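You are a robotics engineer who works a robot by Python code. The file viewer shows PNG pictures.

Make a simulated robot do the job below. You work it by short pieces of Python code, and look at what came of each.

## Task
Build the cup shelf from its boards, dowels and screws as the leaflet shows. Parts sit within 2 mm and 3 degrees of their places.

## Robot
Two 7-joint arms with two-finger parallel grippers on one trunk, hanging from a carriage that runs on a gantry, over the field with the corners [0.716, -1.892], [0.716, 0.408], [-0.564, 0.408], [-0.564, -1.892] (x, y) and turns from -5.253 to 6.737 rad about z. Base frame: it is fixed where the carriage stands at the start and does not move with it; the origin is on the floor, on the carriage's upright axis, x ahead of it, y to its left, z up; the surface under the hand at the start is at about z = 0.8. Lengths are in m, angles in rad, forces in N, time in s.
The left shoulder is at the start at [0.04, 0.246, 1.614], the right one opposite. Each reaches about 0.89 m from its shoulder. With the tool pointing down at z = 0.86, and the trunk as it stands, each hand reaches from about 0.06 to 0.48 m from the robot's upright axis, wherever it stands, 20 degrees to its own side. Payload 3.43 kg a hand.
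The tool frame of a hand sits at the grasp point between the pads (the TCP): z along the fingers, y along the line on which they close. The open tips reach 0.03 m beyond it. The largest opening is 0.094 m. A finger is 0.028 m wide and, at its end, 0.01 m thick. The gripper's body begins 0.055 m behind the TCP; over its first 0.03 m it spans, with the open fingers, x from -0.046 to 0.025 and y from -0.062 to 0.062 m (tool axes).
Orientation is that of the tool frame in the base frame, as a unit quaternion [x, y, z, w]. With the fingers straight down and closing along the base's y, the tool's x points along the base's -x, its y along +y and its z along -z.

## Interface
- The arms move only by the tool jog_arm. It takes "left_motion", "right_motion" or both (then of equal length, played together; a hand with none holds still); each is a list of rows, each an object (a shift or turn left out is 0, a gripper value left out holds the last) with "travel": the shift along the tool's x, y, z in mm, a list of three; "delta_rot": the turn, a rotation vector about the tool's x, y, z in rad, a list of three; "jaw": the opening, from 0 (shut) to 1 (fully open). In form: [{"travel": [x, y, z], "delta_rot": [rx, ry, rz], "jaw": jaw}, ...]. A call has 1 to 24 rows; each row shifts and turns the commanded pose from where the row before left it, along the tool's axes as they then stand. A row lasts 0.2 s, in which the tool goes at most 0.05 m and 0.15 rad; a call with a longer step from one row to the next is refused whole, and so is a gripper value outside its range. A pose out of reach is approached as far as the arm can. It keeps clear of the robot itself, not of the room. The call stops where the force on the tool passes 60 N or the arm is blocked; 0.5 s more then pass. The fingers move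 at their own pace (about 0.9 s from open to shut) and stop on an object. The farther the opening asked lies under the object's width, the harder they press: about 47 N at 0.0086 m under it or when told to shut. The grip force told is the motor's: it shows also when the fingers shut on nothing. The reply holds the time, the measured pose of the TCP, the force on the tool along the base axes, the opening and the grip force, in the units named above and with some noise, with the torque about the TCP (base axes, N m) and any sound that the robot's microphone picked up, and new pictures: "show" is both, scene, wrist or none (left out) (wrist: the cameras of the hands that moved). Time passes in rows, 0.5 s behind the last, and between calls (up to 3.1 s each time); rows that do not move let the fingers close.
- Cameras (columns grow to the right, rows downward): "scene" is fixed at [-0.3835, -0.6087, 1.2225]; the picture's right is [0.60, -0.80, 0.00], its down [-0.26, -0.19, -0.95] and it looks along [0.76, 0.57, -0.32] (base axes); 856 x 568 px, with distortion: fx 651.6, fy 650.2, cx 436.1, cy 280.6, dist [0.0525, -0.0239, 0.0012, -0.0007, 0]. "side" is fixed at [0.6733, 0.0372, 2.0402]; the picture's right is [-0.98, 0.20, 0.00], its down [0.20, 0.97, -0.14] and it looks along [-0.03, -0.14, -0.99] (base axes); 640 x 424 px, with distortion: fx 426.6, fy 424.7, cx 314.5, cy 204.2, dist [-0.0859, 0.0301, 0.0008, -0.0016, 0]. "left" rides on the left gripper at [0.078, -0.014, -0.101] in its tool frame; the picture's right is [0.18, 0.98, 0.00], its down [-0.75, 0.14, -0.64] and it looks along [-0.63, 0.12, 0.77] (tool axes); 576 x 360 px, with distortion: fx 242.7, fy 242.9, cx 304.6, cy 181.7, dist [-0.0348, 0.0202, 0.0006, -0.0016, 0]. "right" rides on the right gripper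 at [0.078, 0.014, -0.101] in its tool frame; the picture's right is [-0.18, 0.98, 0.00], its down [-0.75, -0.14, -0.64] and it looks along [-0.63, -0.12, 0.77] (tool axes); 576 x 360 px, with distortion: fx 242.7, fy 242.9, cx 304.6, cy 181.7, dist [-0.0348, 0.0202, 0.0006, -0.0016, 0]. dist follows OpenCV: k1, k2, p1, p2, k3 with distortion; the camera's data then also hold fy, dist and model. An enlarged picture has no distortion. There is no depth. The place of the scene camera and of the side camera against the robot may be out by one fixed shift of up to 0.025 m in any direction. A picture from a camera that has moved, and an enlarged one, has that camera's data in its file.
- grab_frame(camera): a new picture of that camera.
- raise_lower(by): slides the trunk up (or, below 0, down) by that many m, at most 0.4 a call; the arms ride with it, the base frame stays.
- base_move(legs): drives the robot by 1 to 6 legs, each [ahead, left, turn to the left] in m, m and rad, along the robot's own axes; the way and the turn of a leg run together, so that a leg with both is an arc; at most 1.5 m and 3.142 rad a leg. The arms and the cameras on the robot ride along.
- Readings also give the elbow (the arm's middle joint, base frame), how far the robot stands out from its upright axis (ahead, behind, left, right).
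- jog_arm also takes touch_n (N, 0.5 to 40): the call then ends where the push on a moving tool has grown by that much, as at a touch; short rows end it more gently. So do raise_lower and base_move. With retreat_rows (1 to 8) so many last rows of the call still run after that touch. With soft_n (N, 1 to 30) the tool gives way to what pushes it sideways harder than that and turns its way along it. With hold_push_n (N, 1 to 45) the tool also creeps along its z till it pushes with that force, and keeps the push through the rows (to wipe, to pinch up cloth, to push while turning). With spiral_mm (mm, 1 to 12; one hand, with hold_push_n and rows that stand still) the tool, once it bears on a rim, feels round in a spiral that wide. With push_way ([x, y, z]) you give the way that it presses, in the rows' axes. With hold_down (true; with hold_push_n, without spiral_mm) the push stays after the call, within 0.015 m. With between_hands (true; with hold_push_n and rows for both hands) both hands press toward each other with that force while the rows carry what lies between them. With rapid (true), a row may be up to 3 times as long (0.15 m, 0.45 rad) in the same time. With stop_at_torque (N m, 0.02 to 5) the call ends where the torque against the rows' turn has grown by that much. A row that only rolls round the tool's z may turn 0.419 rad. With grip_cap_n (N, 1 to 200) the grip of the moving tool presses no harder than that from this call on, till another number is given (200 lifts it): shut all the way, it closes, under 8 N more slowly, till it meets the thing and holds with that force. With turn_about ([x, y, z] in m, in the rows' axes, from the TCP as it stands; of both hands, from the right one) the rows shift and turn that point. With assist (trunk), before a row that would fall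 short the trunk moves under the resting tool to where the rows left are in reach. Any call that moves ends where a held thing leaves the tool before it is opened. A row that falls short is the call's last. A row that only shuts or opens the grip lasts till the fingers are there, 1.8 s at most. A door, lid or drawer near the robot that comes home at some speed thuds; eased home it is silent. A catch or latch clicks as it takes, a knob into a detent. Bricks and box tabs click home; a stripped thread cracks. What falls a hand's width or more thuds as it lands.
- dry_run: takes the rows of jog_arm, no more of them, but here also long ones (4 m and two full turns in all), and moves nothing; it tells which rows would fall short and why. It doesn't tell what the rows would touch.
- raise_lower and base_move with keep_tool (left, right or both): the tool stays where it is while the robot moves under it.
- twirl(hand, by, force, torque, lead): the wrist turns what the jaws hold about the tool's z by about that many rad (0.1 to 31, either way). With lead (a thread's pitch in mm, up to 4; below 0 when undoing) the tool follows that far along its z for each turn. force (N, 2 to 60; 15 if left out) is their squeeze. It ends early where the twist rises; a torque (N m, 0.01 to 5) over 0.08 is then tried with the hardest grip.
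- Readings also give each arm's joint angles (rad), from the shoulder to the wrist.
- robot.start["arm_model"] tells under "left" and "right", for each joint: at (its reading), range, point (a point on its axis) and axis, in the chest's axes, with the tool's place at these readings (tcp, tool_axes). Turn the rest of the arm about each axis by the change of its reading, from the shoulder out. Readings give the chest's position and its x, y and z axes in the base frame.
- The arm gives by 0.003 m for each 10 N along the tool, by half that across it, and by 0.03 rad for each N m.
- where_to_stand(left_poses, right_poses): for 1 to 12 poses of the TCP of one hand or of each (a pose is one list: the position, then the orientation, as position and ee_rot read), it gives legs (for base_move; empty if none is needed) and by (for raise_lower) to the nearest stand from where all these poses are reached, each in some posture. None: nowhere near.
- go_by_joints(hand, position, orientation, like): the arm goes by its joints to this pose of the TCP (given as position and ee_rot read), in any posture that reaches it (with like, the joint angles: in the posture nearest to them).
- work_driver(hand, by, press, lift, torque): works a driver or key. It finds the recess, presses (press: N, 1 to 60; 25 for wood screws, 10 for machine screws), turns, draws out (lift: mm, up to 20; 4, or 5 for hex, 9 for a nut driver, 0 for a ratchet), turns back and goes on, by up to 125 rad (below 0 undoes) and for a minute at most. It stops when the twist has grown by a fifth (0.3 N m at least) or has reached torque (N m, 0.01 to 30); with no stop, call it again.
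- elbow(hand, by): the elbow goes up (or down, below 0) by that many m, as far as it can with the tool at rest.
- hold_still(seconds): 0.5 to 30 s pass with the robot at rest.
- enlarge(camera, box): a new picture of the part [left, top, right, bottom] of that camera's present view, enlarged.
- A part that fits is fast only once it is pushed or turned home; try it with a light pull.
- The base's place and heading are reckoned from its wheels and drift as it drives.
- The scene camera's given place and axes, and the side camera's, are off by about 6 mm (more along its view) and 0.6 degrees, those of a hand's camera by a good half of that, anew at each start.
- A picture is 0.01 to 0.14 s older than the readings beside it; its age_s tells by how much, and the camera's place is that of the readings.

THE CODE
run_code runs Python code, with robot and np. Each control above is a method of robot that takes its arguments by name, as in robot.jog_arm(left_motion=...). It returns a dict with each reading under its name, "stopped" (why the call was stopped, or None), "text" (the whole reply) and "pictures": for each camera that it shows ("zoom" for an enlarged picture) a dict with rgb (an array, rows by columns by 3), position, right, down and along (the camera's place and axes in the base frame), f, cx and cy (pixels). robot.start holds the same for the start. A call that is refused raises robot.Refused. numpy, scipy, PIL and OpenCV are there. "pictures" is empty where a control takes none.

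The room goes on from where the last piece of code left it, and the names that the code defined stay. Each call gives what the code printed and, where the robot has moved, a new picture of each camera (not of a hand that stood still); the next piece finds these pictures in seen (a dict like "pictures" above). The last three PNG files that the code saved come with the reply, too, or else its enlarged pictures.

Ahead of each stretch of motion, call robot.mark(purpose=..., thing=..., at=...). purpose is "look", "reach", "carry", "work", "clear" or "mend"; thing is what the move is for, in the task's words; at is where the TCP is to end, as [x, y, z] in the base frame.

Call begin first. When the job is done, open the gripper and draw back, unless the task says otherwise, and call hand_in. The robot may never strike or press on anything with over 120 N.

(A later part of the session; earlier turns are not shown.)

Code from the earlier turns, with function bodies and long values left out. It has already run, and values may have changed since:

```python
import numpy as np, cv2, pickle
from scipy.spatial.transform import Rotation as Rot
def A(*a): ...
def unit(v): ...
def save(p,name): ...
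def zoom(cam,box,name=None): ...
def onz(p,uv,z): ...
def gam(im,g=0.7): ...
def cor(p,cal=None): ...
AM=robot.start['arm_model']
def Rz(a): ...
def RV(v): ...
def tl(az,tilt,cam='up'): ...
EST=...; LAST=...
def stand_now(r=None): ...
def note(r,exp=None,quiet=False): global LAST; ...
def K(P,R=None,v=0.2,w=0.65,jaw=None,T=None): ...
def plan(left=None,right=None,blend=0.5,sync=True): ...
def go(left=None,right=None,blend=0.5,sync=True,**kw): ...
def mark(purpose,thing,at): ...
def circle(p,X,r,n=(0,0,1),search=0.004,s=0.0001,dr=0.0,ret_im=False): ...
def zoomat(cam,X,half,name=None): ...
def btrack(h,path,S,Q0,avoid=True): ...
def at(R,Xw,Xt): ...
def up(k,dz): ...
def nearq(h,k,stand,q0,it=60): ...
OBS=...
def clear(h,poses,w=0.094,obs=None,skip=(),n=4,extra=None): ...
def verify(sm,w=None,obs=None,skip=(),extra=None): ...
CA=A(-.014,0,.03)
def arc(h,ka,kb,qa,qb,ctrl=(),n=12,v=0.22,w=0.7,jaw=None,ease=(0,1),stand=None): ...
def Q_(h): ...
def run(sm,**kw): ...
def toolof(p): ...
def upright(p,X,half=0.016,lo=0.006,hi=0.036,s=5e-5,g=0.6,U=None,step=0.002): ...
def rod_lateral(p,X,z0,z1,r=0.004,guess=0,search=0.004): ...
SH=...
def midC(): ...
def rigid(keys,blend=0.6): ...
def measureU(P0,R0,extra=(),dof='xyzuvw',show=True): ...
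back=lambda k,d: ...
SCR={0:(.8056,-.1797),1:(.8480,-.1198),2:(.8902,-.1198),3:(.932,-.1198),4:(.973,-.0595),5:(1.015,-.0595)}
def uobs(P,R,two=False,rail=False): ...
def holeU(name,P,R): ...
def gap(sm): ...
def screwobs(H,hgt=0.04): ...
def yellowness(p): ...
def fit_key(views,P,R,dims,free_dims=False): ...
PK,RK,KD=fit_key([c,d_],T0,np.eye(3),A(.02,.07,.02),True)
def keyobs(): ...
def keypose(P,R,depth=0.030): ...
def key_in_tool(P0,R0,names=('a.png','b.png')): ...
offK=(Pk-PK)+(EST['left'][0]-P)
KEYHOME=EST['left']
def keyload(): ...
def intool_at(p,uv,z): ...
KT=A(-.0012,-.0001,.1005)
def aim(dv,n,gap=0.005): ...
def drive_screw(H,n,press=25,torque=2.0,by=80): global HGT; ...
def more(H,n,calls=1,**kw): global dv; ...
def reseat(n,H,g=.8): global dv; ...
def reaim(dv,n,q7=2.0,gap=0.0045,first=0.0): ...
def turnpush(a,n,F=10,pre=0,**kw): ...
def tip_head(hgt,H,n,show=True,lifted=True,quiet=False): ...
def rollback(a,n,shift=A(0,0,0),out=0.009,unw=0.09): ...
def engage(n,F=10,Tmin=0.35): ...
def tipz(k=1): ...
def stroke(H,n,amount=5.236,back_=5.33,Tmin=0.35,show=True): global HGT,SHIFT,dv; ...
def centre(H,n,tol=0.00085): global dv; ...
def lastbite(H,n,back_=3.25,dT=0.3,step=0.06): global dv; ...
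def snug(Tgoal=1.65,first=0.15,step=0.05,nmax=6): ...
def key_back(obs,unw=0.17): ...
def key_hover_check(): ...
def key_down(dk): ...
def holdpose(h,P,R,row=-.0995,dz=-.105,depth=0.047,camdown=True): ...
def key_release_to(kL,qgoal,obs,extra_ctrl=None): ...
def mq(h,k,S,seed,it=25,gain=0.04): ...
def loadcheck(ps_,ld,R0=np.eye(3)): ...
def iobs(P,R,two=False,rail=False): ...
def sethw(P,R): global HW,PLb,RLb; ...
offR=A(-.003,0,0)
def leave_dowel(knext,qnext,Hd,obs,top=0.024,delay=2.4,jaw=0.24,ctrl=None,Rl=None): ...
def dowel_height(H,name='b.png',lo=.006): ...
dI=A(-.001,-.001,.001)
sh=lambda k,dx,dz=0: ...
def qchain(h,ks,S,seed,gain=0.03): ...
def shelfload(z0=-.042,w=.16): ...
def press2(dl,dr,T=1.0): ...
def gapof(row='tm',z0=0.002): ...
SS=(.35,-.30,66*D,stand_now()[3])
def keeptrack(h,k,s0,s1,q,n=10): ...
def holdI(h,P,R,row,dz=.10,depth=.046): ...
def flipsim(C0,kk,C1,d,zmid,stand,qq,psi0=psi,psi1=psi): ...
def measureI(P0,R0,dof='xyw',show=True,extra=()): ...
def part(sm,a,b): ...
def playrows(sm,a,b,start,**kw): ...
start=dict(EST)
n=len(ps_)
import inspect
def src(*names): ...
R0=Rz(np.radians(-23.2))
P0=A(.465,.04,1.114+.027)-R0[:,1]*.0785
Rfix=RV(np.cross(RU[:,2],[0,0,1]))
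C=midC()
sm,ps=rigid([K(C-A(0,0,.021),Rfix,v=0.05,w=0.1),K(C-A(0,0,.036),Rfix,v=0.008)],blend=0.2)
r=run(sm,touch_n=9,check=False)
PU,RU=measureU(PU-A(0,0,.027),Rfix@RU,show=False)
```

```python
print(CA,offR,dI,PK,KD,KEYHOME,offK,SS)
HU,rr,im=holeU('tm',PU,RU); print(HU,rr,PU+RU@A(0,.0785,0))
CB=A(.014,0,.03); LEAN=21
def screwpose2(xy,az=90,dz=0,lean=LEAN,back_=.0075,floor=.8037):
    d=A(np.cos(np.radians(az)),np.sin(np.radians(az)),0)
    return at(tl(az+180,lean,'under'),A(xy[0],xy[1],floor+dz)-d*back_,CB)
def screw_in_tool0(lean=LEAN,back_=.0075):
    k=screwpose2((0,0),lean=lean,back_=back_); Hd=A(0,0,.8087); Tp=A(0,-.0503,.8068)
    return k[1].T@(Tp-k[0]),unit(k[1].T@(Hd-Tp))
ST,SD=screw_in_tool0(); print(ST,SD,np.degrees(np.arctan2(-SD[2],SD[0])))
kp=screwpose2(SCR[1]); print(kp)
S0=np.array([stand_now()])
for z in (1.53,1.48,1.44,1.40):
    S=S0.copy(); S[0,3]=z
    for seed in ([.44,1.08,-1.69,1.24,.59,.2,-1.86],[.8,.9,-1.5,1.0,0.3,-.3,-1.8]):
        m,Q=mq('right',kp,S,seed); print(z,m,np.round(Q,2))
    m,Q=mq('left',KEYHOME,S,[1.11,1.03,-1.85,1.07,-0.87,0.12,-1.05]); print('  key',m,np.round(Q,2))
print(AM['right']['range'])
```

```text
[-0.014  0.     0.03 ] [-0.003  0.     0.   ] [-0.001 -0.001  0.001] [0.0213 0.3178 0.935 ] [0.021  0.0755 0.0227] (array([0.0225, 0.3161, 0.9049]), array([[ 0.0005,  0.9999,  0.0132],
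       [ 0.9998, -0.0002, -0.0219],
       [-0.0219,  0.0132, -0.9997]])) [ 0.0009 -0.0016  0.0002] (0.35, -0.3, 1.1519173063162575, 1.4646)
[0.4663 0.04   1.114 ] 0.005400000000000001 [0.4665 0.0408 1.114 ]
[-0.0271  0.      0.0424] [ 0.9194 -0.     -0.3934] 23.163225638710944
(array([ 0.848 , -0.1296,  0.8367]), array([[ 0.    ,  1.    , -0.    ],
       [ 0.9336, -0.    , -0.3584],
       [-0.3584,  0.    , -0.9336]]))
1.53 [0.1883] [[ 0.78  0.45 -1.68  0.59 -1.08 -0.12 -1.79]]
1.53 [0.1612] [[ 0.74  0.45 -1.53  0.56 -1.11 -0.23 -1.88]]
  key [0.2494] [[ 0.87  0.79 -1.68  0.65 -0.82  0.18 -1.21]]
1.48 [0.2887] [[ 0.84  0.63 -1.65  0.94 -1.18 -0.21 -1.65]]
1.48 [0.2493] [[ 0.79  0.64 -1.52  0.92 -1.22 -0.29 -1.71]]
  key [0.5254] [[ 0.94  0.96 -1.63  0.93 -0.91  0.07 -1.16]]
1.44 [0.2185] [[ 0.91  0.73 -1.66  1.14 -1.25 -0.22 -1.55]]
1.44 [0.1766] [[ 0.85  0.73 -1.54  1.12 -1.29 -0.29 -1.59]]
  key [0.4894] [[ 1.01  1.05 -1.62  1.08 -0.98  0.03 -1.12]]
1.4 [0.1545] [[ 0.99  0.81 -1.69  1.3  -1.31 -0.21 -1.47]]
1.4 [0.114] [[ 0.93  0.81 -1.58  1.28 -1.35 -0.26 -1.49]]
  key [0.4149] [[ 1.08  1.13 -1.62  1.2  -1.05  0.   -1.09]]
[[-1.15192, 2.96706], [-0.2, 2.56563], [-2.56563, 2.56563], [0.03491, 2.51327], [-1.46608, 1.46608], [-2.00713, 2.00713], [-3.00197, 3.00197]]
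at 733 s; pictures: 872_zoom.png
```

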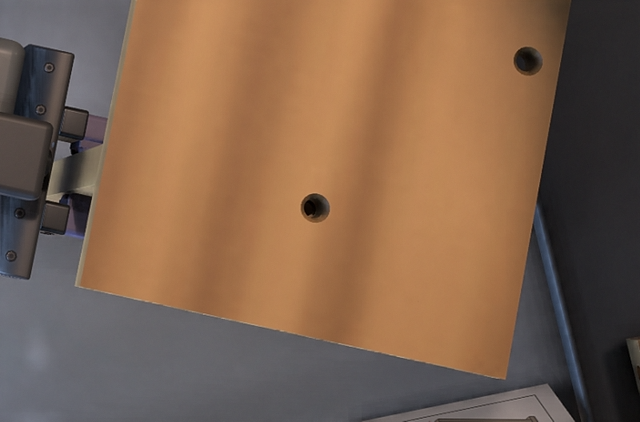

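```python
vs=[cor(zoomat('scene',PK,0.07)),cor(zoomat('side',PK,0.07))]
PK,RK,_=fit_key(vs,PK,RK,KD)
kk_=keypose(PK+offK,RK); print(kk_)
S=np.array([stand_now()])
def Rins(az,SD):
    pit=np.degrees(np.arctan2(-SD[2],SD[0])); return tl(az,90-pit,'up')
for az in (100,115,130,145,160):
    k=at(Rins(az,SD),HU+A(0,0,.008),ST)
    for seed in ((0.66,0.6,-1.95,1.8,0.9,0.05,-2.5),(0.4,0.9,-1.5,1.9,0,.5,2.0)):
        m,Q=mq('right',k,S,seed); print(az,np.round(m,2),np.round(Q,2))
for z in (1.5,1.53,1.57,1.61):
    S[0,3]=z
    for hg in (.031,0):
        k=at(tl(90,0,'up'),HU+A(0,0,hg),KT); m,Q=mq('left',k,S,[1.8,.26,-1.92,2.04,-1.22,.1,0]); print(z,hg,np.round(m,2),np.round(Q,2))
cz=zoomat('side',A(.89,-.12,.81),0.12); save(gam(cz['rgb']),'a.png')
```

```text
key top [0.0187 0.3178 0.9349] rpy [-1.47 -2.43  0.45] dims [0.021  0.0755 0.0227] med px 0.25
(array([0.0208, 0.3155, 0.9052]), array([[-0.0068,  0.9991,  0.0425],
       [ 0.9996,  0.0079, -0.0254],
       [-0.0257,  0.0424, -0.9988]]))
100 [0.11] [[ 0.43  0.62 -1.73  2.19  0.98 -0.68 -2.9 ]]
100 [0.09] [[-0.56  0.13 -0.58  2.22  0.06 -0.51  2.91]]
115 [0.3] [[ 0.61  0.8  -1.73  2.21  0.51 -0.55 -2.55]]
115 [-0.05] [[-0.59 -0.18 -0.05  2.19 -0.9  -0.64  2.98]]
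130 [0.35] [[ 0.81  0.88 -1.76  2.17  0.19 -0.3  -2.35]]
130 [-0.08] [[-0.33 -0.18  0.23  1.94 -1.45 -0.4   2.98]]
145 [0.45] [[ 0.97  0.88 -1.79  2.07 -0.03 -0.02 -2.28]]
145 [-0.07] [[-0.25 -0.18  0.15  1.87 -1.45 -0.55  2.98]]
160 [0.58] [[ 1.11  0.82 -1.84  1.93 -0.19  0.27 -2.29]]
160 [-0.09] [[ 0.01  0.08 -0.1   1.6  -1.45 -0.22  2.98]]
1.5 0.031 [0.25] [[ 1.91  0.25 -1.89  2.07 -1.22  0.18  0.64]]
1.5 0 [0.25] [[ 1.83  0.24 -1.91  2.04 -1.21  0.11  0.62]]
1.53 0.031 [0.25] [[ 1.84  0.24 -1.91  2.05 -1.21  0.11  0.62]]
1.53 0 [0.25] [[ 1.75  0.23 -1.93  2.01 -1.21  0.03  0.6 ]]
1.57 0.031 [0.25] [[ 1.73  0.23 -1.93  2.   -1.21  0.01  0.59]]
1.57 0 [0.26] [[ 1.65  0.23 -1.95  1.96 -1.21 -0.06  0.55]]
1.61 0.031 [0.26] [[ 1.62  0.23 -1.95  1.94 -1.21 -0.08  0.54]]
1.61 0 [0.26] [[ 1.54  0.22 -1.96  1.89 -1.2  -0.15  0.49]]
at 733 s; pictures: a.png
```

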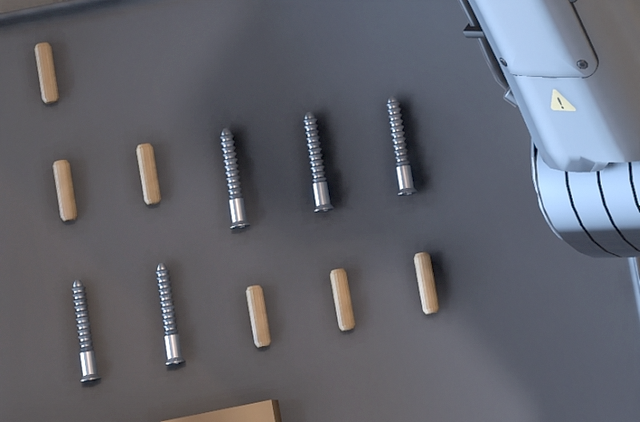

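```python
obs={**OBS,**uobs(PU,RU,two=True)}
kL0,kR0=EST['left'],EST['right']
HOLDL=(RU.T@(kL0[0]-PU),RU.T@kL0[1]); HOLDR=(RU.T@(kR0[0]-PU),RU.T@kR0[1]); print(HOLDL[0],HOLDR[0])
def leave_holds(kk_,ks_,obs,qk=(0.87,0.79,-1.68,0.65,-0.82,0.18,-1.21),qs=(0.78,0.45,-1.68,0.59,-1.08,-0.12,-1.79),sink=.0014):
    kL0,kR0=up(EST['left'],-sink),up(EST['right'],-sink)
    kb=back(kL0,.09); k1=up(kk_,.075); qi,e,m=nearq('left',k1,stand_now(),qk); qb,e,m=nearq('left',kb,stand_now(),Q_('left'))
    kl=[K(kL0,T=0.4),K(None,None,T=0.6,jaw=0.45),K(kb,v=0.13)]+arc('left',kb,k1,qb,qi,ctrl=[kb[0]+A(-.12,.05,.03),k1[0]+A(0,-.07,.09)],w=0.72)+[K(up(kk_,.02),v=0.12),K(kk_,v=0.05)]
    kb=back(kR0,.09); k1=up(ks_,.03); qi,e,m=nearq('right',k1,stand_now(),qs); qb,e,m=nearq('right',kb,stand_now(),Q_('right'))
    kr=[K(kR0,T=0.4),K(None,None,T=0.6,jaw=0.42),K(kb,v=0.13)]+arc('right',kb,k1,qb,qi,ctrl=[kb[0]+A(.10,-.05,.01),k1[0]+A(-.03,0,.09)],w=0.72,jaw=0.24)+[K(ks_,v=0.08)]
    sm=plan(left=kl,right=kr,sync=False); verify(sm,w={'left':.042,'right':.04},obs=obs)
    print(clear('left',sm['left'][0][9:-5],.042,{**obs,**keyobs()}),clear('right',sm['right'][0][9:],.03,obs),gap(sm),len(sm['left'][0])); return sm
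kS=up(screwpose2(A(*SCR[1])+offR[:2]),.022)
sm=leave_holds(kk_,kS,obs)
```

```text
[-0.0318 -0.1003 -0.116 ] [ 0.0347  0.0782 -0.1143]
left 30 rows; margin 0.17 at 29 q end [ 0.8   0.78 -1.46  0.57 -0.9   0.12 -1.36] elbow z min 1.26
     [(0.0036, 'tips', 'block', 28), (0.0067, 'body', 'shelfU', 4), (0.0121, 'fingers', 'shelfU', 0), (0.0121, 'tips', 'shelfU', 7)]
right 30 rows; margin 0.24 at 27 q end [ 1.04  0.47 -2.32  0.92 -0.85  0.2  -1.33] elbow z min 1.25
     [(0.0085, 'body', 'shelfV', 0), (0.0115, 'tips', 'shelfV', 0), (0.0116, 'fingers', 'shelfV', 0), (0.0262, 'tips', 'table', 29)]
[(0.0063, 'tips', 'key', 14), (0.0111, 'fingers', 'key', 15), (0.0188, 'body', 'red', 15), (0.0188, 'tips', 'shelfU', 0)] [(0.0153, 'tips', 'shelfV', 0), (0.0262, 'tips', 'table', 20), (0.0446, 'fingers', 'shelfV', 0), (0.0542, 'fingers', 'table', 20)] (0.128, 1) 30
at 733 s; pictures: none, as the robot has not moved
```

```python
mark('reach','hex key and screw',kk_[0])
r=run(sm)
hz=zoomat('right',A(SCR[1][0],SCR[1][1]-.025,.808)+offR,0.05); save(gam(hz['rgb']),'a.png')
hk=zoom('left',[180,40,420,190]); save(gam(hk['rgb']),'b.png')
q=cor(hz); print(hz['rgb'].shape)
```

```text
L [0.0185 0.316  0.9061] F [-0.7, -0.4, 1.1] T [0.01, -0.01, 0.01] w 0.0423 0.0 q [ 0.78  0.79 -1.41  0.58 -0.9   0.09 -1.37]  off [-2.3  0.5  0.9] mm [ 4. -1. 13.] mrad
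R [ 0.8456 -0.1271  0.8611] F [0.1, -0.3, -0.6] T [0.01, 0.02, 0.02] w 0.0226 0.0 q [ 1.01  0.48 -2.23  0.9  -0.91  0.14 -1.39]  off [0.6 2.5 2.4] mm [ -3. -11.   5.] mrad
t 740.4 stand [ 0.348 -0.302  1.154  1.531] stopped: None ["left joints allow a turn about the tool's z of: [2.443, -6.283]", "right joints allow a turn about the tool's z of: [6.283, -1.745]", 'stops so far: 2']
(358, 576, 3)
at 740 s; pictures: scene, right, left, side, a.png, b.png
```

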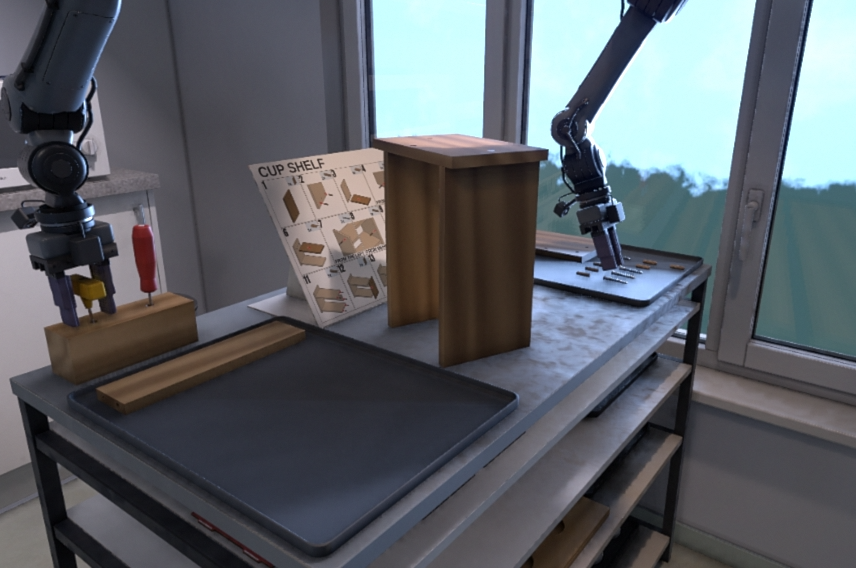

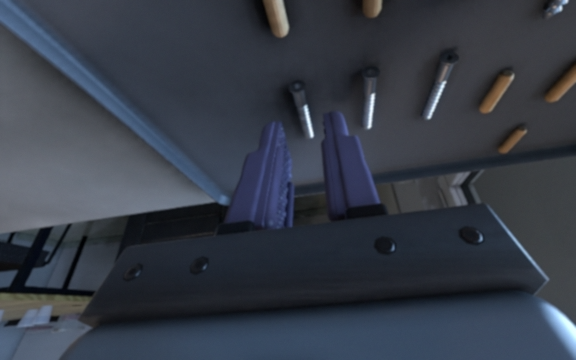

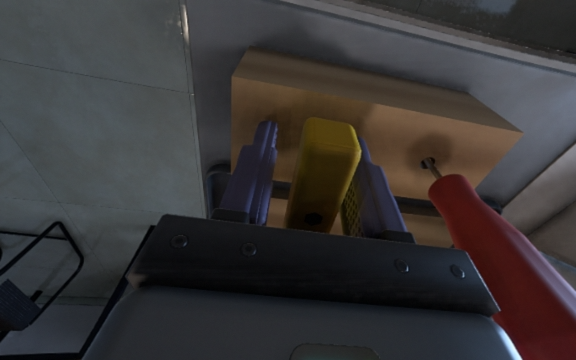

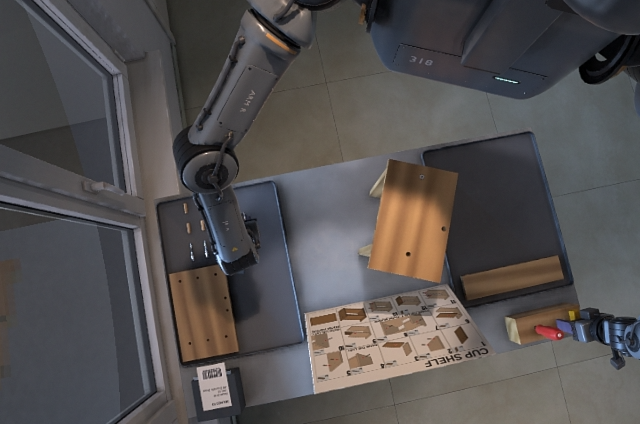

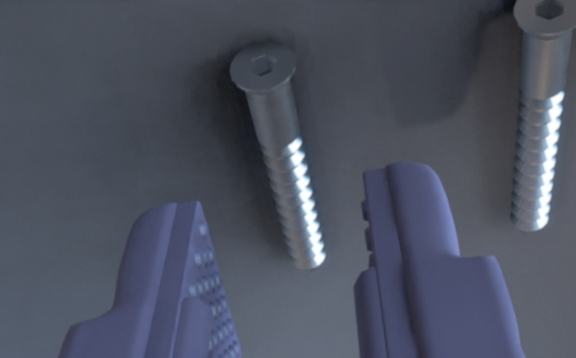

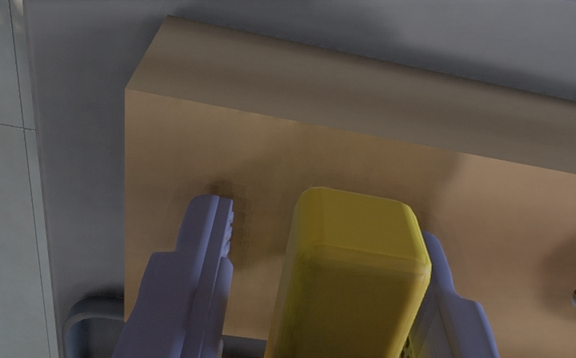

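```python
q=cor(hz); P,R=toolof(hz)
Hd=onz(q,(263,66),.8087+.0007); Tp=onz(q,(309.5,259),.8068+.0007); d=unit((Hd-Tp)*A(1,1,0)); print(Hd,Tp,np.linalg.norm(Hd-Tp),np.degrees(np.arctan2(d[1],d[0])),EST['right'][0]-P)
Pk,Rk,Pl,Rl=key_in_tool(PK+offK,RK)
```

```text
[ 0.8457 -0.1198  0.8094] [ 0.8454 -0.1668  0.8075] 0.047058460294365646 89.70699039342304 [0.0003 0.0008 0.0007]
key top [0.0209 0.3148 0.9335] rpy [-0.54 -3.47  1.73] dims [0.021  0.0755 0.0227] med px 0.46
key top in tool mm [ -0.3569   3.0031 -27.2959] turn deg [-0.9081  0.7054 -0.6944]
at 740 s; pictures: a.png, b.png
```

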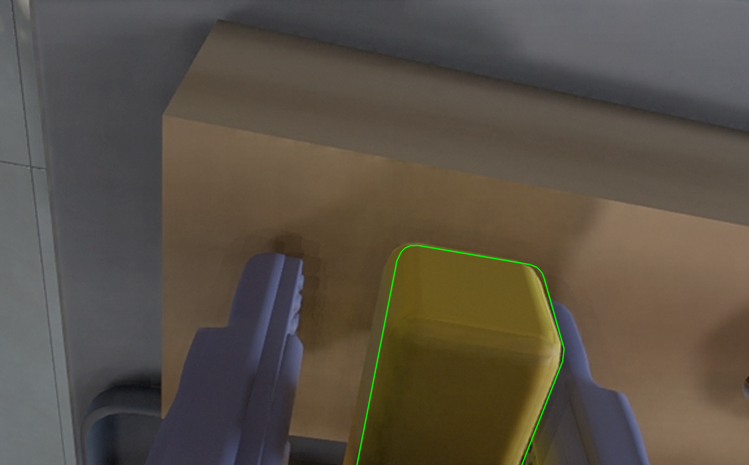

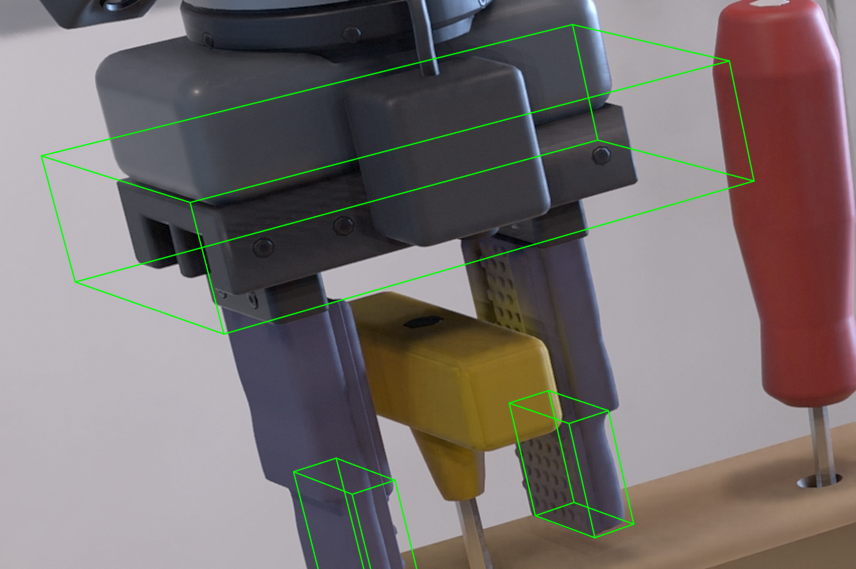

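```python
def pick_screw2(hz,uvH,uvT,left=None):
    q=cor(hz); P,R=toolof(hz); dE=EST['right'][0]-P
    Hd=onz(q,uvH,.8087+.0007); Tp=onz(q,uvT,.8068+.0007); d=unit((Hd-Tp)*A(1,1,0)); az=np.degrees(np.arctan2(d[1],d[0])); assert abs(az-90)<12
    kp=screwpose2((Hd+dE)[:2],az=az,dz=dE[2]+.0007); mark('reach','screw',kp[0])
    r=go(right=[K(up(kp,0.005),v=0.04,w=0.3,jaw=0.24),K(up(kp,-0.006),v=0.007)],left=left,sync=False,blend=0.2,touch_n=2.5,check=False)
    print('touch at',EST['right'][0]-kp[0]); assert r['stopped']; return kp
Pe,Re=EST['left']
kp=pick_screw2(hz,(263,66),(309.5,259),left=[K(Pe+Re@A(-.0003,.003,.001),Re@RV(np.radians(A(-.5,.4,-.5))),T=0.6)])
r=note(robot.jog_arm(left_motion=[{'jaw':0.0}],right_motion=[{'jaw':0.0}]))
h2=zoom('right',[245,90,373,170]); save(gam(h2['rgb']),'a.png')
cz=zoomat('scene',A(.848,-.14,.815),0.04); save(gam(cz['rgb']),'b.png')
```

```text
L [0.0215 0.3151 0.9054] F [0.0, 0.2, 0.2] T [-0.01, -0.04, 0.0] w 0.0423 0.1 q [ 0.78  0.8  -1.4   0.6  -0.9   0.09 -1.36]  off [-0.1 -1.2  0.3] mm [ 0.  1. -2.] mrad
R [ 0.8455 -0.1286  0.8365] F [0.0, 0.3, 0.1] T [0.02, 0.03, -0.03] w 0.0226 0.3 q [ 0.94  0.41 -2.25  0.73 -0.87  0.22 -1.43]  off [-0.4  0.3  4.4] mm [-0.  1.  9.] mrad
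t 743.0 stand [ 0.348 -0.302  1.154  1.531] stopped: stopped in row 10 (right hand): the force on the tool changed by as much as was asked; the commanded pose now lies on the row's line, as far along as the tool got ["left joints allow a turn about the tool's z of: [2.443, -6.283]", "right joints allow a turn about the tool's z of: [6.283, -1.745]", 'stops so far: 2', "stopped in row 10 (right hand): the force on the tool changed by as much as was asked; the commanded pose now lies on the row's line, as far along as the tool got"]
touch at [-0.0004  0.0003 -0.0016]
L [0.0212 0.3145 0.9055] F [-0.9, 0.4, 0.0] T [-0.03, 0.0, -0.02] w 0.0255 46.7 q [ 0.78  0.8  -1.4   0.6  -0.89  0.09 -1.36] 
R [ 0.8455 -0.1286  0.8365] F [0.0, 0.2, -0.2] T [0.0, -0.03, 0.0] w 0.0055 46.8 q [ 0.94  0.41 -2.25  0.73 -0.87  0.22 -1.43] 
t 744.1 stand [ 0.348 -0.302  1.154  1.531] stopped: None ["left joints allow a turn about the tool's z of: [2.443, -6.283]", "right joints allow a turn about the tool's z of: [6.283, -1.745]", 'stops so far: 2']
at 744 s; pictures: scene, right, left, side, a.png, b.png
```

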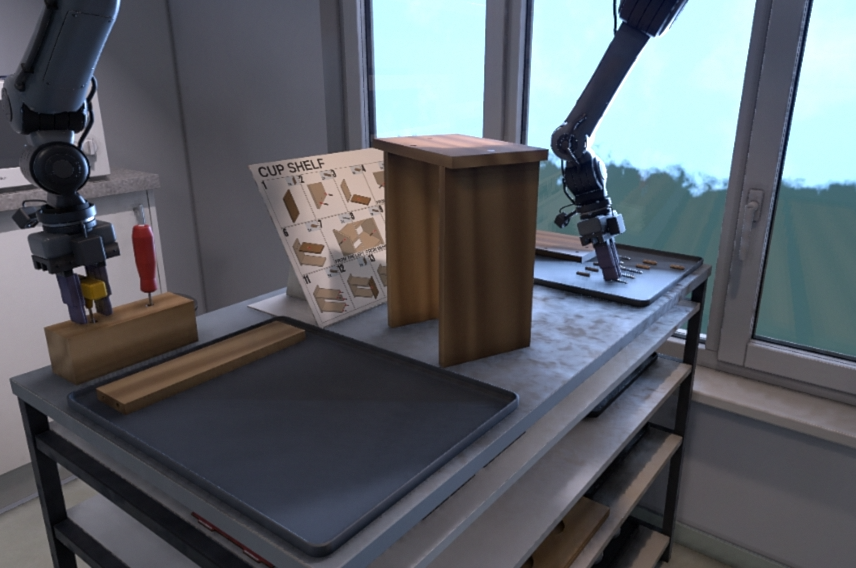

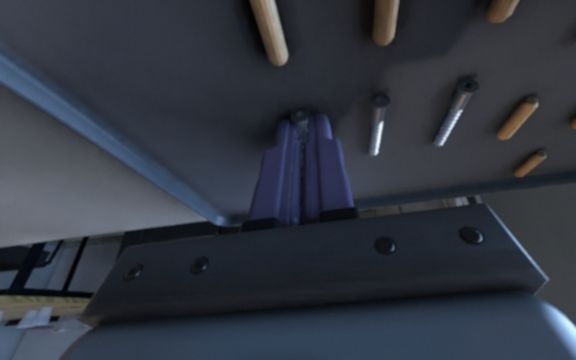

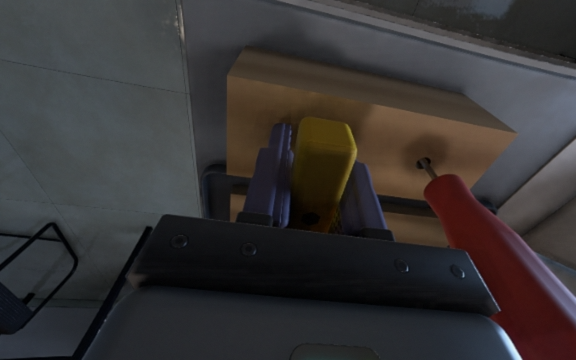

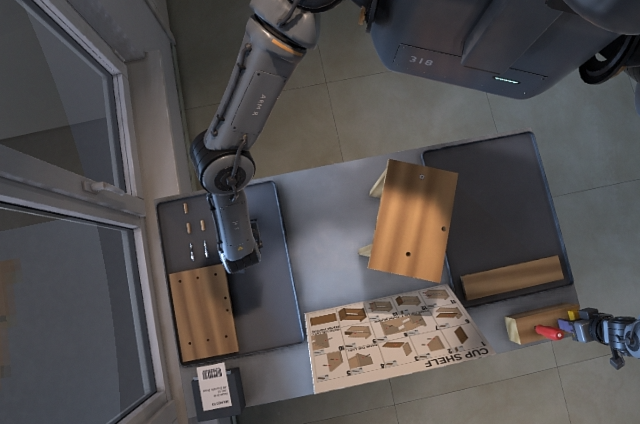

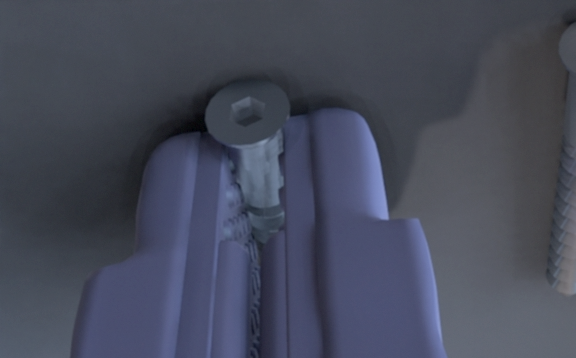

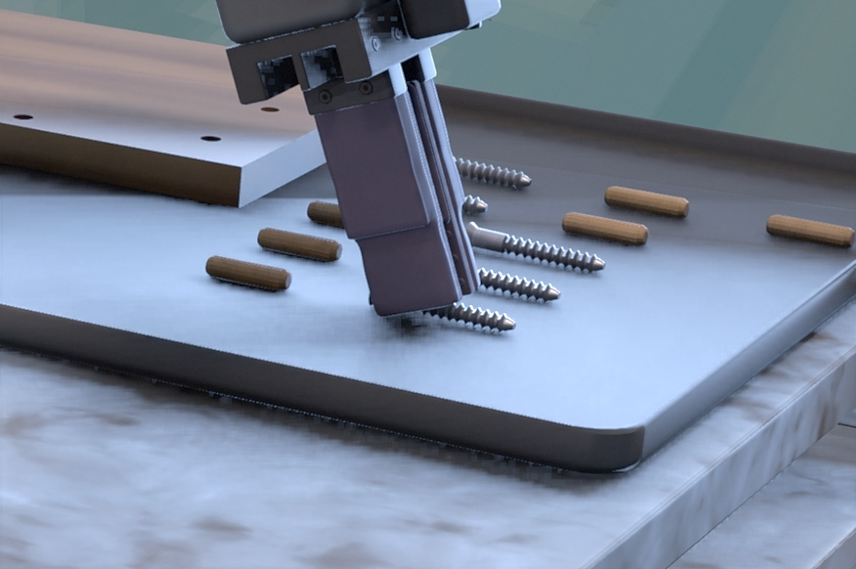

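```python
P,R=toolof(h2); Hd=onz(cor(h2),(247,112),.8087+.0007); print('head in tool',R.T@(Hd-P),'model',ST+SD*.0503)
STn=R.T@(Hd-P)-SD*.0503; STn[1]=0; print(STn,ST)
def carry_screw2(H,az,obs,STn,hov=0.007,seed=(0.97,0.88,-1.79,2.07,-0.03,-0.02,-2.28),doit=True,n=None):
    R=Rins(az,SD)
    kh=at(R,H+A(0,0,hov),STn); qi,e,m=nearq('right',kh,stand_now(),seed); P0=EST['right'][0]
    kb=up(back(kh,.02),.02)
    ks=[K(P0+A(0,0,.03),None,v=0.1)]+arc('right',up(EST['right'],.03),kb,Q_('right'),qi,ctrl=[P0+A(-.03,0,.25),kb[0]-R[:,2]*.11+A(0,0,.02)],w=0.7)+[K(kh,v=0.06)]
    sm=plan(right=ks); verify(sm,obs=obs,extra={'right':STn[None]}); print('hands apart',gap(sm),clear('right',sm['right'][0][4:],.006,obs))
    print('at depth',clear('right',[up(kh,-hov-.011)]*2,.024,obs))
    if doit: mark('carry','screw',kh[0]-A(0,0,hov+.011)); return run(sm)
    return sm
sm=carry_screw2(HU+A(0,0,.001),145,obs,STn,doit=False)
```

```text
head in tool [0.0184 0.0002 0.023 ] model [ 0.0192 -0.      0.0227]
[-0.0279  0.      0.0428] [-0.0271  0.      0.0424]
right 21 rows; margin 0.3 at 14 q end [ 1.09  0.85 -1.94  2.06  0.06 -0.02 -2.24] elbow z min 1.33
     [(0.008, 'load', 'sideU', 20), (0.0089, 'tips', 'table', 0), (0.012, 'load', 'table', 0), (0.0237, 'load', 'shelfV', 20)]
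hands apart (0.47, 20) [(0.0258, 'tips', 'sideU', 16), (0.0311, 'body', 'sideU', 16), (0.0376, 'fingers', 'sideU', 16), (0.0415, 'tips', 'shelfV', 16)]
at depth [(0.0078, 'tips', 'sideU', 0), (0.0158, 'body', 'sideU', 0), (0.0196, 'fingers', 'sideU', 0), (0.0236, 'tips', 'shelfV', 0)]
at 744 s; pictures: none, as the robot has not moved
```

```python
mark('carry','screw',sm['right'][0][-1][0]-A(0,0,.018)); r=run(sm)
h3=zoom('right',[235,80,383,172]); P,R=toolof(h3); save(gam(h3['rgb']),'a.png')
cN=zoomat('scene',HU+A(0,0,.025),0.05); im,U=upright(cN,HU,half=.02,hi=.06,lo=.004,s=1e-4); save(im,'b.png')
sz=zoomat('side',HU+A(0,0,.02),0.05); save(sz['rgb'],'c.png')
print('tip by model',P+R@STn-HU)
```

```text
L [0.0212 0.3145 0.9055] F [0.2, 0.2, 0.2] T [0.03, -0.02, 0.05] w 0.0255 47.0 q [ 0.78  0.8  -1.4   0.6  -0.89  0.09 -1.36]  off [-0.1  0.   0. ] mm [-0. -3.  1.] mrad
R [0.4901 0.0239 1.1651] F [-0.4, -0.6, -0.9] T [0.04, 0.03, 0.01] w 0.0054 47.0 q [ 1.02  0.87 -1.86  2.07  0.02 -0.02 -2.26]  off [1.1 0.5 1.3] mm [ 5.  1. -5.] mrad
t 748.6 stand [ 0.348 -0.302  1.154  1.531] stopped: None ["right joints allow a turn about the tool's z of: [5.411, -0.873]", 'stops so far: 2']
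tip by model [ 0.0007 -0.0006  0.0092]
at 749 s; pictures: scene, right, side, a.png, b.png, c.png
```

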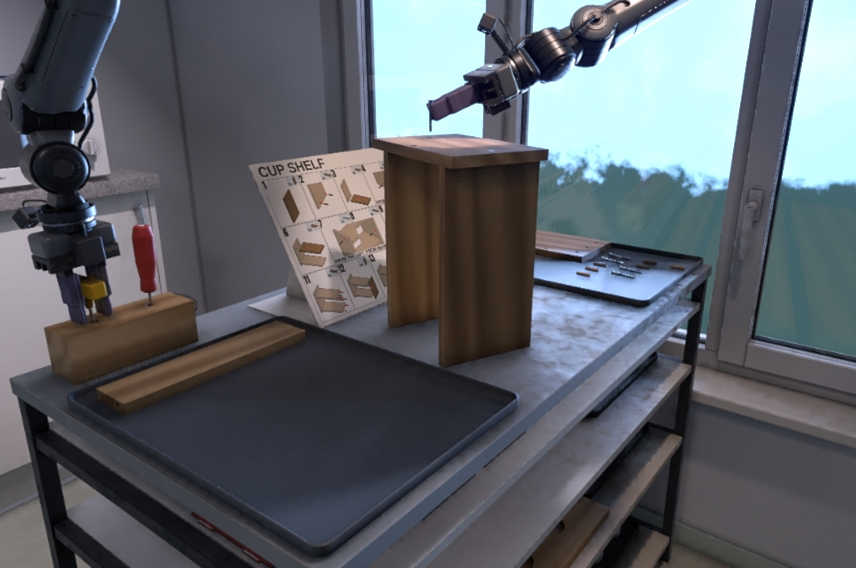

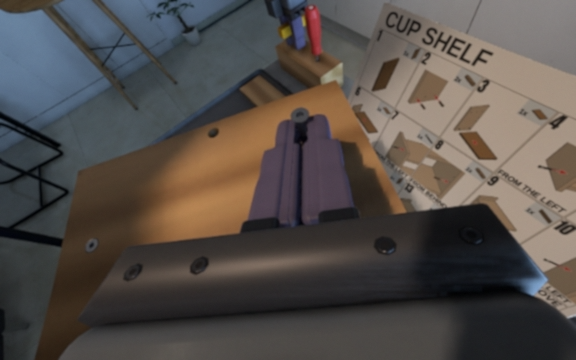

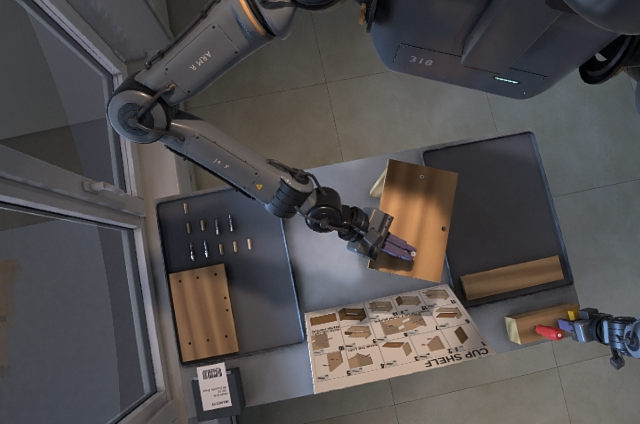

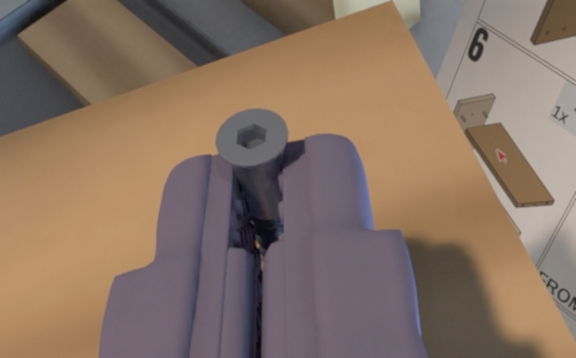

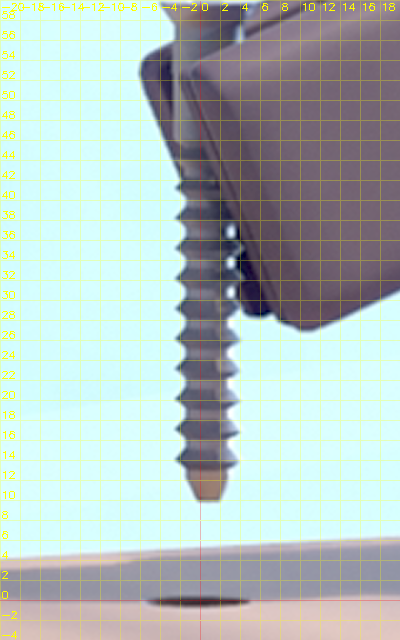

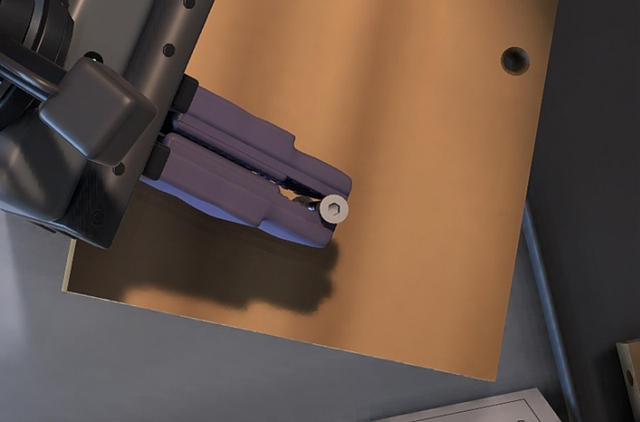

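```python
Ch,rr,im=circle(sz,HU+A(0,0,.0603),0.0049,search=0.005,ret_im=True); print((Ch-HU)*1e3,rr,'U',U,(Ch-HU)@U)
Hrs=holeU('rs',PU,RU); print(Hrs[0]-(PU+RU@A(-.068,.007,0)),HU-(PU+RU@A(0,.0785,0)))
lat,U,w=rod_lateral(cN,HU,.0125,.026,r=.003); print(lat,w)
```

```text
[ 2.6  0.2 60.3] 0.0049 U [ 0.6103 -0.7922  0.    ] 0.0014283105038457354
[ 0.0005 -0.0017  0.    ] [-0.0002 -0.0008  0.    ]
0.0005249999999999994 0.00545
at 749 s; pictures: 904_zoom.png
```

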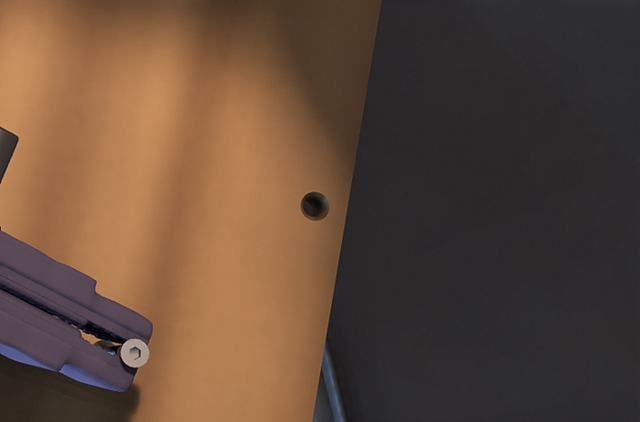

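```python
P,R=EST['right']; Pa=P+A(-.0019,-.0006,0); mark('work','screw',Pa-A(0,0,.021))
r=go(right=[K(Pa-A(0,0,.007),R,v=0.02),K(Pa-A(0,0,.0225),R,v=0.012)],blend=0.2,touch_n=4,check=False)
print((EST['right'][0]-P)*1e3)
cN=zoomat('scene',HU+A(0,0,.025),0.05); im,U=upright(cN,HU,half=.02,hi=.06,lo=.004,s=1e-4); save(im,'b.png')
```

```text
L [0.0212 0.3145 0.9055] F [0.2, 0.5, -0.4] T [0.0, -0.01, -0.03] w 0.0255 47.4 q [ 0.78  0.8  -1.4   0.6  -0.9   0.08 -1.36]  off [0. 0. 0.] mm [-0. -1.  2.] mrad
R [0.4887 0.0236 1.1431] F [0.4, 0.6, -0.3] T [0.01, 0.04, 0.01] w 0.0054 47.6 q [ 0.98  0.85 -1.87  2.01  0.04  0.   -2.3 ]  off [1.  0.5 0.9] mm [ 2. -1. -3.] mrad
t 751.0 stand [ 0.348 -0.302  1.154  1.531] stopped: None ["right joints allow a turn about the tool's z of: [5.585, -0.873]", 'stops so far: 2']
[ -1.4163  -0.3746 -22.07  ]
at 751 s; pictures: scene, right, side, b.png
```

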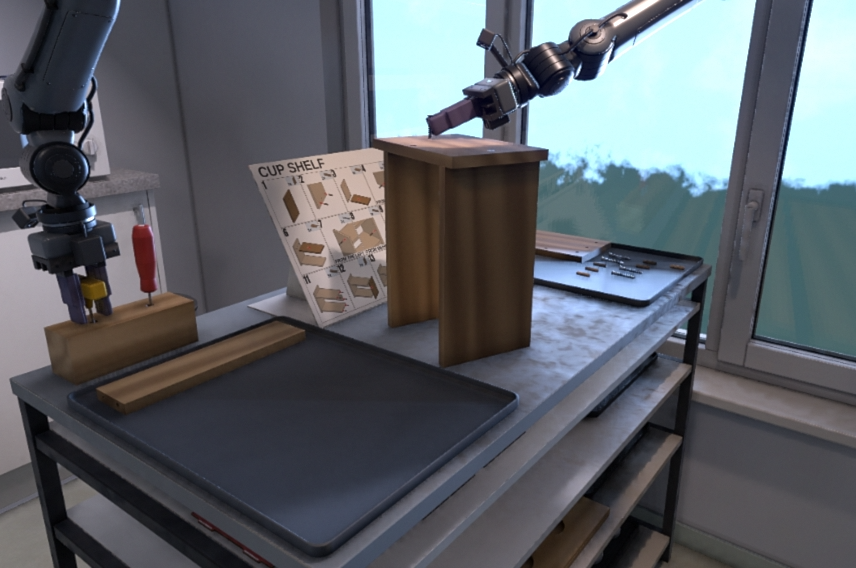

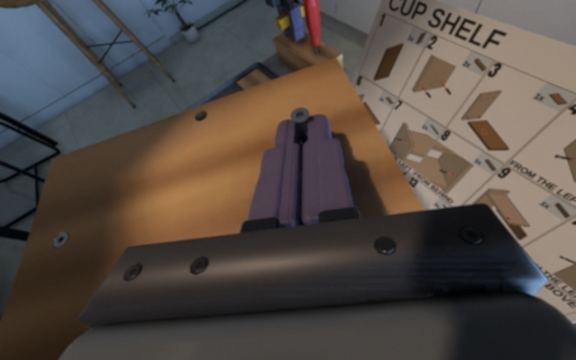

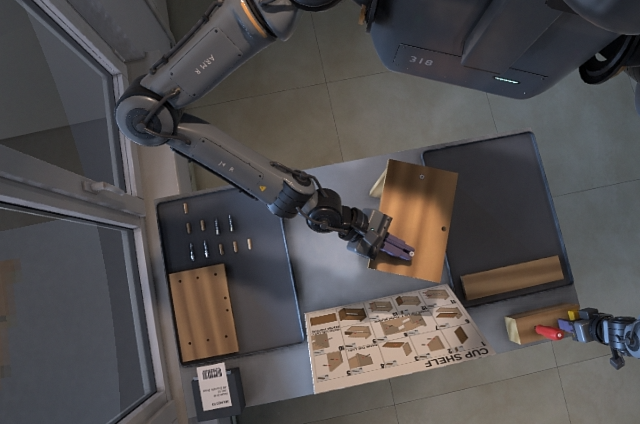

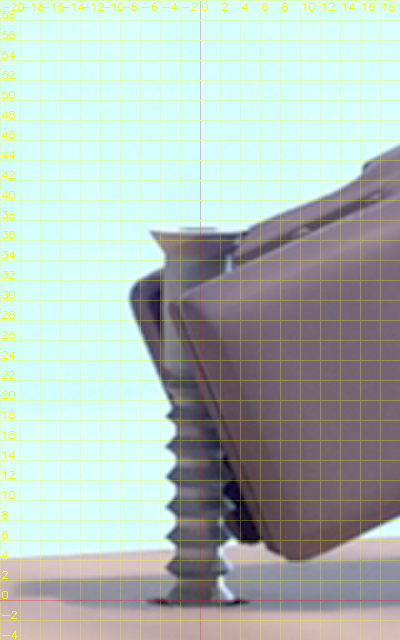

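```python
Pk,Rk,Pl,Rl=key_in_tool(PK+offK,RK); KEYHOME=EST['left']
KT=A(-.0012,-.0001,.1020)
def key_over(H,hgt,obs,q7=2.7,hov=0.012,delay=0.0,seed=(1.84,.24,-1.91,2.05,-1.21,.11,.62),ctrl=None):
    k=at(tl(90,0,'up'),H+A(0,0,hgt+hov),KT); qi,e,m=nearq('left',k,stand_now(),seed)
    kh=at(k[1]@Rz(-(q7-qi[6])),H+A(0,0,hgt+hov),KT); qi=qi.copy(); qi[6]=q7; qi,e,m=nearq('left',kh,stand_now(),qi)
    k0=EST['left']; k1=back(k0,.078); k2=up(kh,.025)
    return ([K(None,None,T=delay)] if delay else [])+[K(k1,v=0.12)]+arc('left',k1,k2,A(1.2,1.0,-2.0,1.1,-.73,.16,-.98),qi,ctrl=ctrl or [k1[0]+A(0,-.02,.16),A(.20,.24,1.32),k2[0]+A(-.07,.05,.03)],w=0.74,n=16)+[K(kh,v=0.06)]
def screw_to_hold(kH,qH=(0.45,0.49,-1.3,1.13,-0.41,0.89,0.26)):
    k0=EST['right']; k1=up(back(k0,.055),.01); kb=back(kH,.09); qb,e,m=nearq('right',kb,stand_now(),qH)
    return [K(None,None,T=0.6,jaw=0.3),K(k1,v=0.1)]+arc('right',k1,kb,Q_('right'),qb,ctrl=[k1[0]+A(.11,-.07,.02),kb[0]+A(.05,-.025,.05)],w=0.74,jaw=0.42)+[K(back(kH,.02),v=0.12),K(kH,v=0.05)]
PU,RU=measureU(PU,RU,dof='xyw',show=False)
kH=(PU+RU@HOLDR[0],RU@HOLDR[1]); obs={**OBS,**uobs(PU,RU,two=True)}
sm=plan(left=key_over(HU,.031,obs),right=screw_to_hold(kH),sync=False)
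verify(sm,w={'left':.026,'right':.04},obs=obs,extra={'left':keyload()})
print(clear('left',sm['left'][0][5:],.026,{**obs,**screwobs(HU,.031)},extra=keyload()),clear('right',sm['right'][0][6:-6],.04,{**obs,**screwobs(HU,.031)}),gap(sm))
```

```text
key top [0.0206 0.3159 0.9348] rpy [-2.18 -3.3   2.84] dims [0.021  0.0755 0.0227] med px 0.31
key top in tool mm [  0.8165   1.1538 -29.527 ] turn deg [-0.4848 -1.2661 -1.2225]
fit [ 0.4351 -0.0316  1.1141] rpy [ -0.07   0.04 -23.47] n 378 inl 0.7 med px 0.57
foot [ 0.3951 -0.1231  0.7997]
left 35 rows; margin -0.09 at 14 q end [ 1.87  0.25 -1.9   2.06 -1.22  0.14  2.68] elbow z min 1.35
     [(-0.0346, 'load', 'block', 1), (0.01, 'tips', 'block', 0), (0.0114, 'load', 'table', 0), (0.0185, 'body', 'red', 0)]
right 35 rows; margin 0.38 at 7 q end [ 0.49  0.5  -1.41  1.15 -0.27  0.9   0.36] elbow z min 1.26
     [(0.0043, 'tips', 'sideU', 0), (0.0085, 'body', 'shelfV', 34), (0.0115, 'tips', 'shelfV', 34), (0.0116, 'fingers', 'shelfV', 34)]
[(0.0135, 'load', 'screw', 19), (0.026, 'load', 'red', 2), (0.0391, 'tips', 'red', 0), (0.0445, 'load', 'sideU', 19)] [(0.0118, 'tips', 'shelfV', 22), (0.0297, 'tips', 'sideU', 0), (0.0357, 'fingers', 'shelfV', 22), (0.0416, 'fingers', 'sideU', 0)] (0.19, 22)
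at 751 s; pictures: a.png, b.png
```

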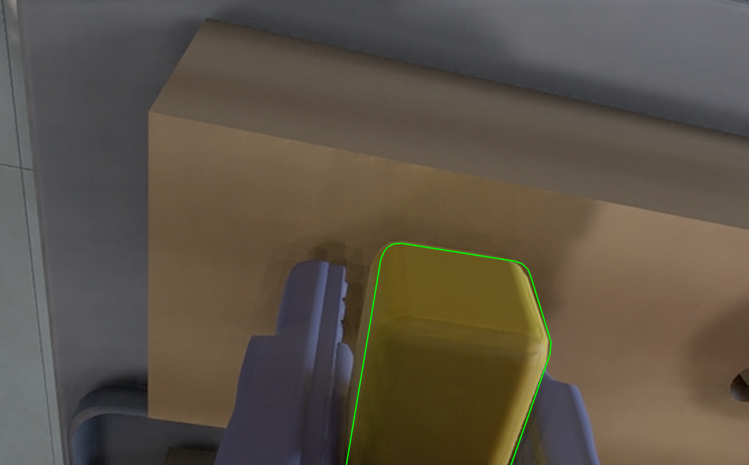

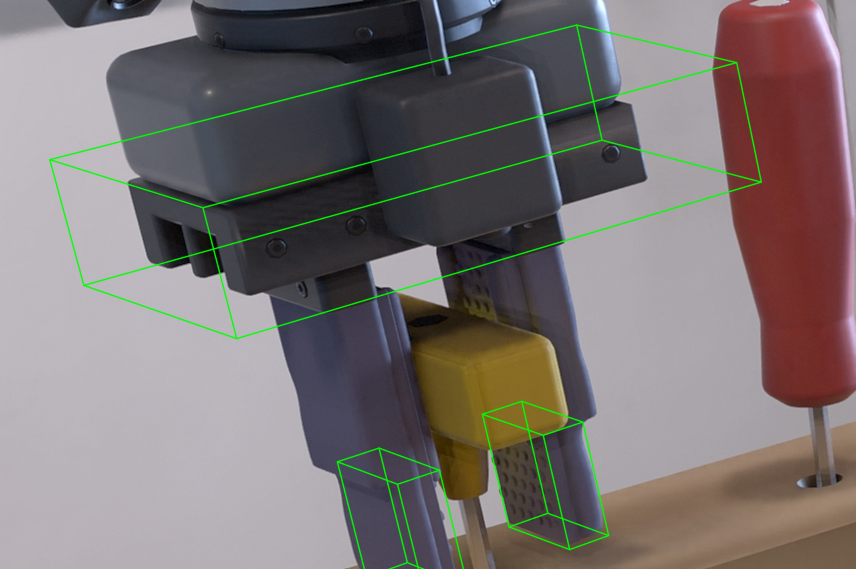

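```python
def qtraj(h,sm,S=None,q=None):
    M,Q,E=btrack(h,sm[h][0],[stand_now() if S is None else S],Q_(h) if q is None else q); return M[:,0],Q[:,0],E[:,0]
M,Q,E=qtraj('left',sm)
for i in range(0,len(M),2): print(i,np.round(sm['left'][0][i][0],3),np.round(Q[i],2),round(M[i],2))
k1=back(EST['left'],.078)
for c in ([k1[0]+A(0,-.03,.11),A(.22,.28,1.30),A(.40,.12,1.31)],[k1[0]+A(0.02,-.03,.11),A(.25,.22,1.25),A(.38,.10,1.31)],[k1[0]+A(0.0,-.06,.11),A(.27,.16,1.25),A(.36,.08,1.32)]):
    s2=plan(left=key_over(HU,.031,obs,ctrl=c)); M,Q,E=qtraj('left',s2); print(M.min().round(2),M.argmin(),np.round(Q[M.argmin()],2),clear('left',s2['left'][0][5:],.026,{**obs,**screwobs(HU,.031)},extra=keyload()))
```

```text
0 [0.021 0.315 0.911] [ 0.78  0.82 -1.39  0.63 -0.9   0.07 -1.35] 0.23
2 [0.019 0.315 0.946] [ 0.79  0.94 -1.35  0.84 -0.96  0.01 -1.29] 0.44
4 [0.02  0.312 1.   ] [ 0.81  1.07 -1.28  1.05 -1.06 -0.02 -1.15] 0.41
6 [0.039 0.299 1.071] [ 0.82  1.21 -1.16  1.29 -1.19  0.01 -0.82] 0.27
8 [0.08  0.277 1.141] [ 0.87  1.29 -1.08  1.52 -1.33  0.05 -0.41] 0.14
10 [0.134 0.249 1.198] [ 0.97  1.29 -1.06  1.73 -1.44  0.09  0.04] 0.03
12 [0.196 0.215 1.242] [ 1.12  1.23 -1.1   1.9  -1.52  0.12  0.51] -0.05
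14 [0.263 0.176 1.274] [ 1.3   1.11 -1.22  2.05 -1.55  0.15  1.01] -0.09
16 [0.332 0.132 1.292] [ 1.49  0.91 -1.39  2.13 -1.52  0.16  1.54] -0.06
18 [0.399 0.087 1.296] [ 1.66  0.64 -1.57  2.14 -1.45  0.15  2.07] 0.02
20 [0.45  0.051 1.287] [ 1.78  0.38 -1.72  2.09 -1.37  0.15  2.51] 0.09
22 [0.465 0.04  1.269] [ 1.83  0.27 -1.83  2.06 -1.29  0.13  2.67] 0.17
24 [0.465 0.04  1.259] [ 1.84  0.26 -1.87  2.06 -1.24  0.13  2.67] 0.22
26 [0.465 0.04  1.259] [ 1.86  0.26 -1.89  2.06 -1.23  0.13  2.67] 0.24
28 [0.465 0.04  1.259] [ 1.86  0.25 -1.89  2.06 -1.22  0.13  2.68] 0.24
30 [0.465 0.04  1.259] [ 1.87  0.25 -1.9   2.06 -1.22  0.14  2.68] 0.25
32 [0.465 0.04  1.259] [ 1.87  0.25 -1.9   2.06 -1.22  0.14  2.68] 0.25
34 [0.465 0.04  1.259] [ 1.87  0.25 -1.9   2.06 -1.22  0.14  2.68] 0.25
-0.08 14 [ 1.28  1.05 -1.23  1.94 -1.54  0.11  0.96] [(0.0135, 'load', 'screw', 19), (0.0181, 'load', 'red', 2), (0.0368, 'tips', 'red', 0), (0.0445, 'load', 'sideU', 19)]
-0.07 15 [ 1.35  0.91 -1.31  2.1  -1.54  0.08  1.45] [(0.0135, 'load', 'screw', 18), (0.0251, 'load', 'red', 2), (0.0291, 'tips', 'red', 0), (0.0414, 'fingers', 'red', 0)]
-0.09 15 [ 1.31  0.93 -1.26  2.2  -1.56  0.07  1.52] [(0.0135, 'load', 'screw', 18), (0.0349, 'tips', 'red', 0), (0.0396, 'load', 'red', 1), (0.0445, 'load', 'sideU', 18)]
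at 751 s; pictures: none, as the robot has not moved
```

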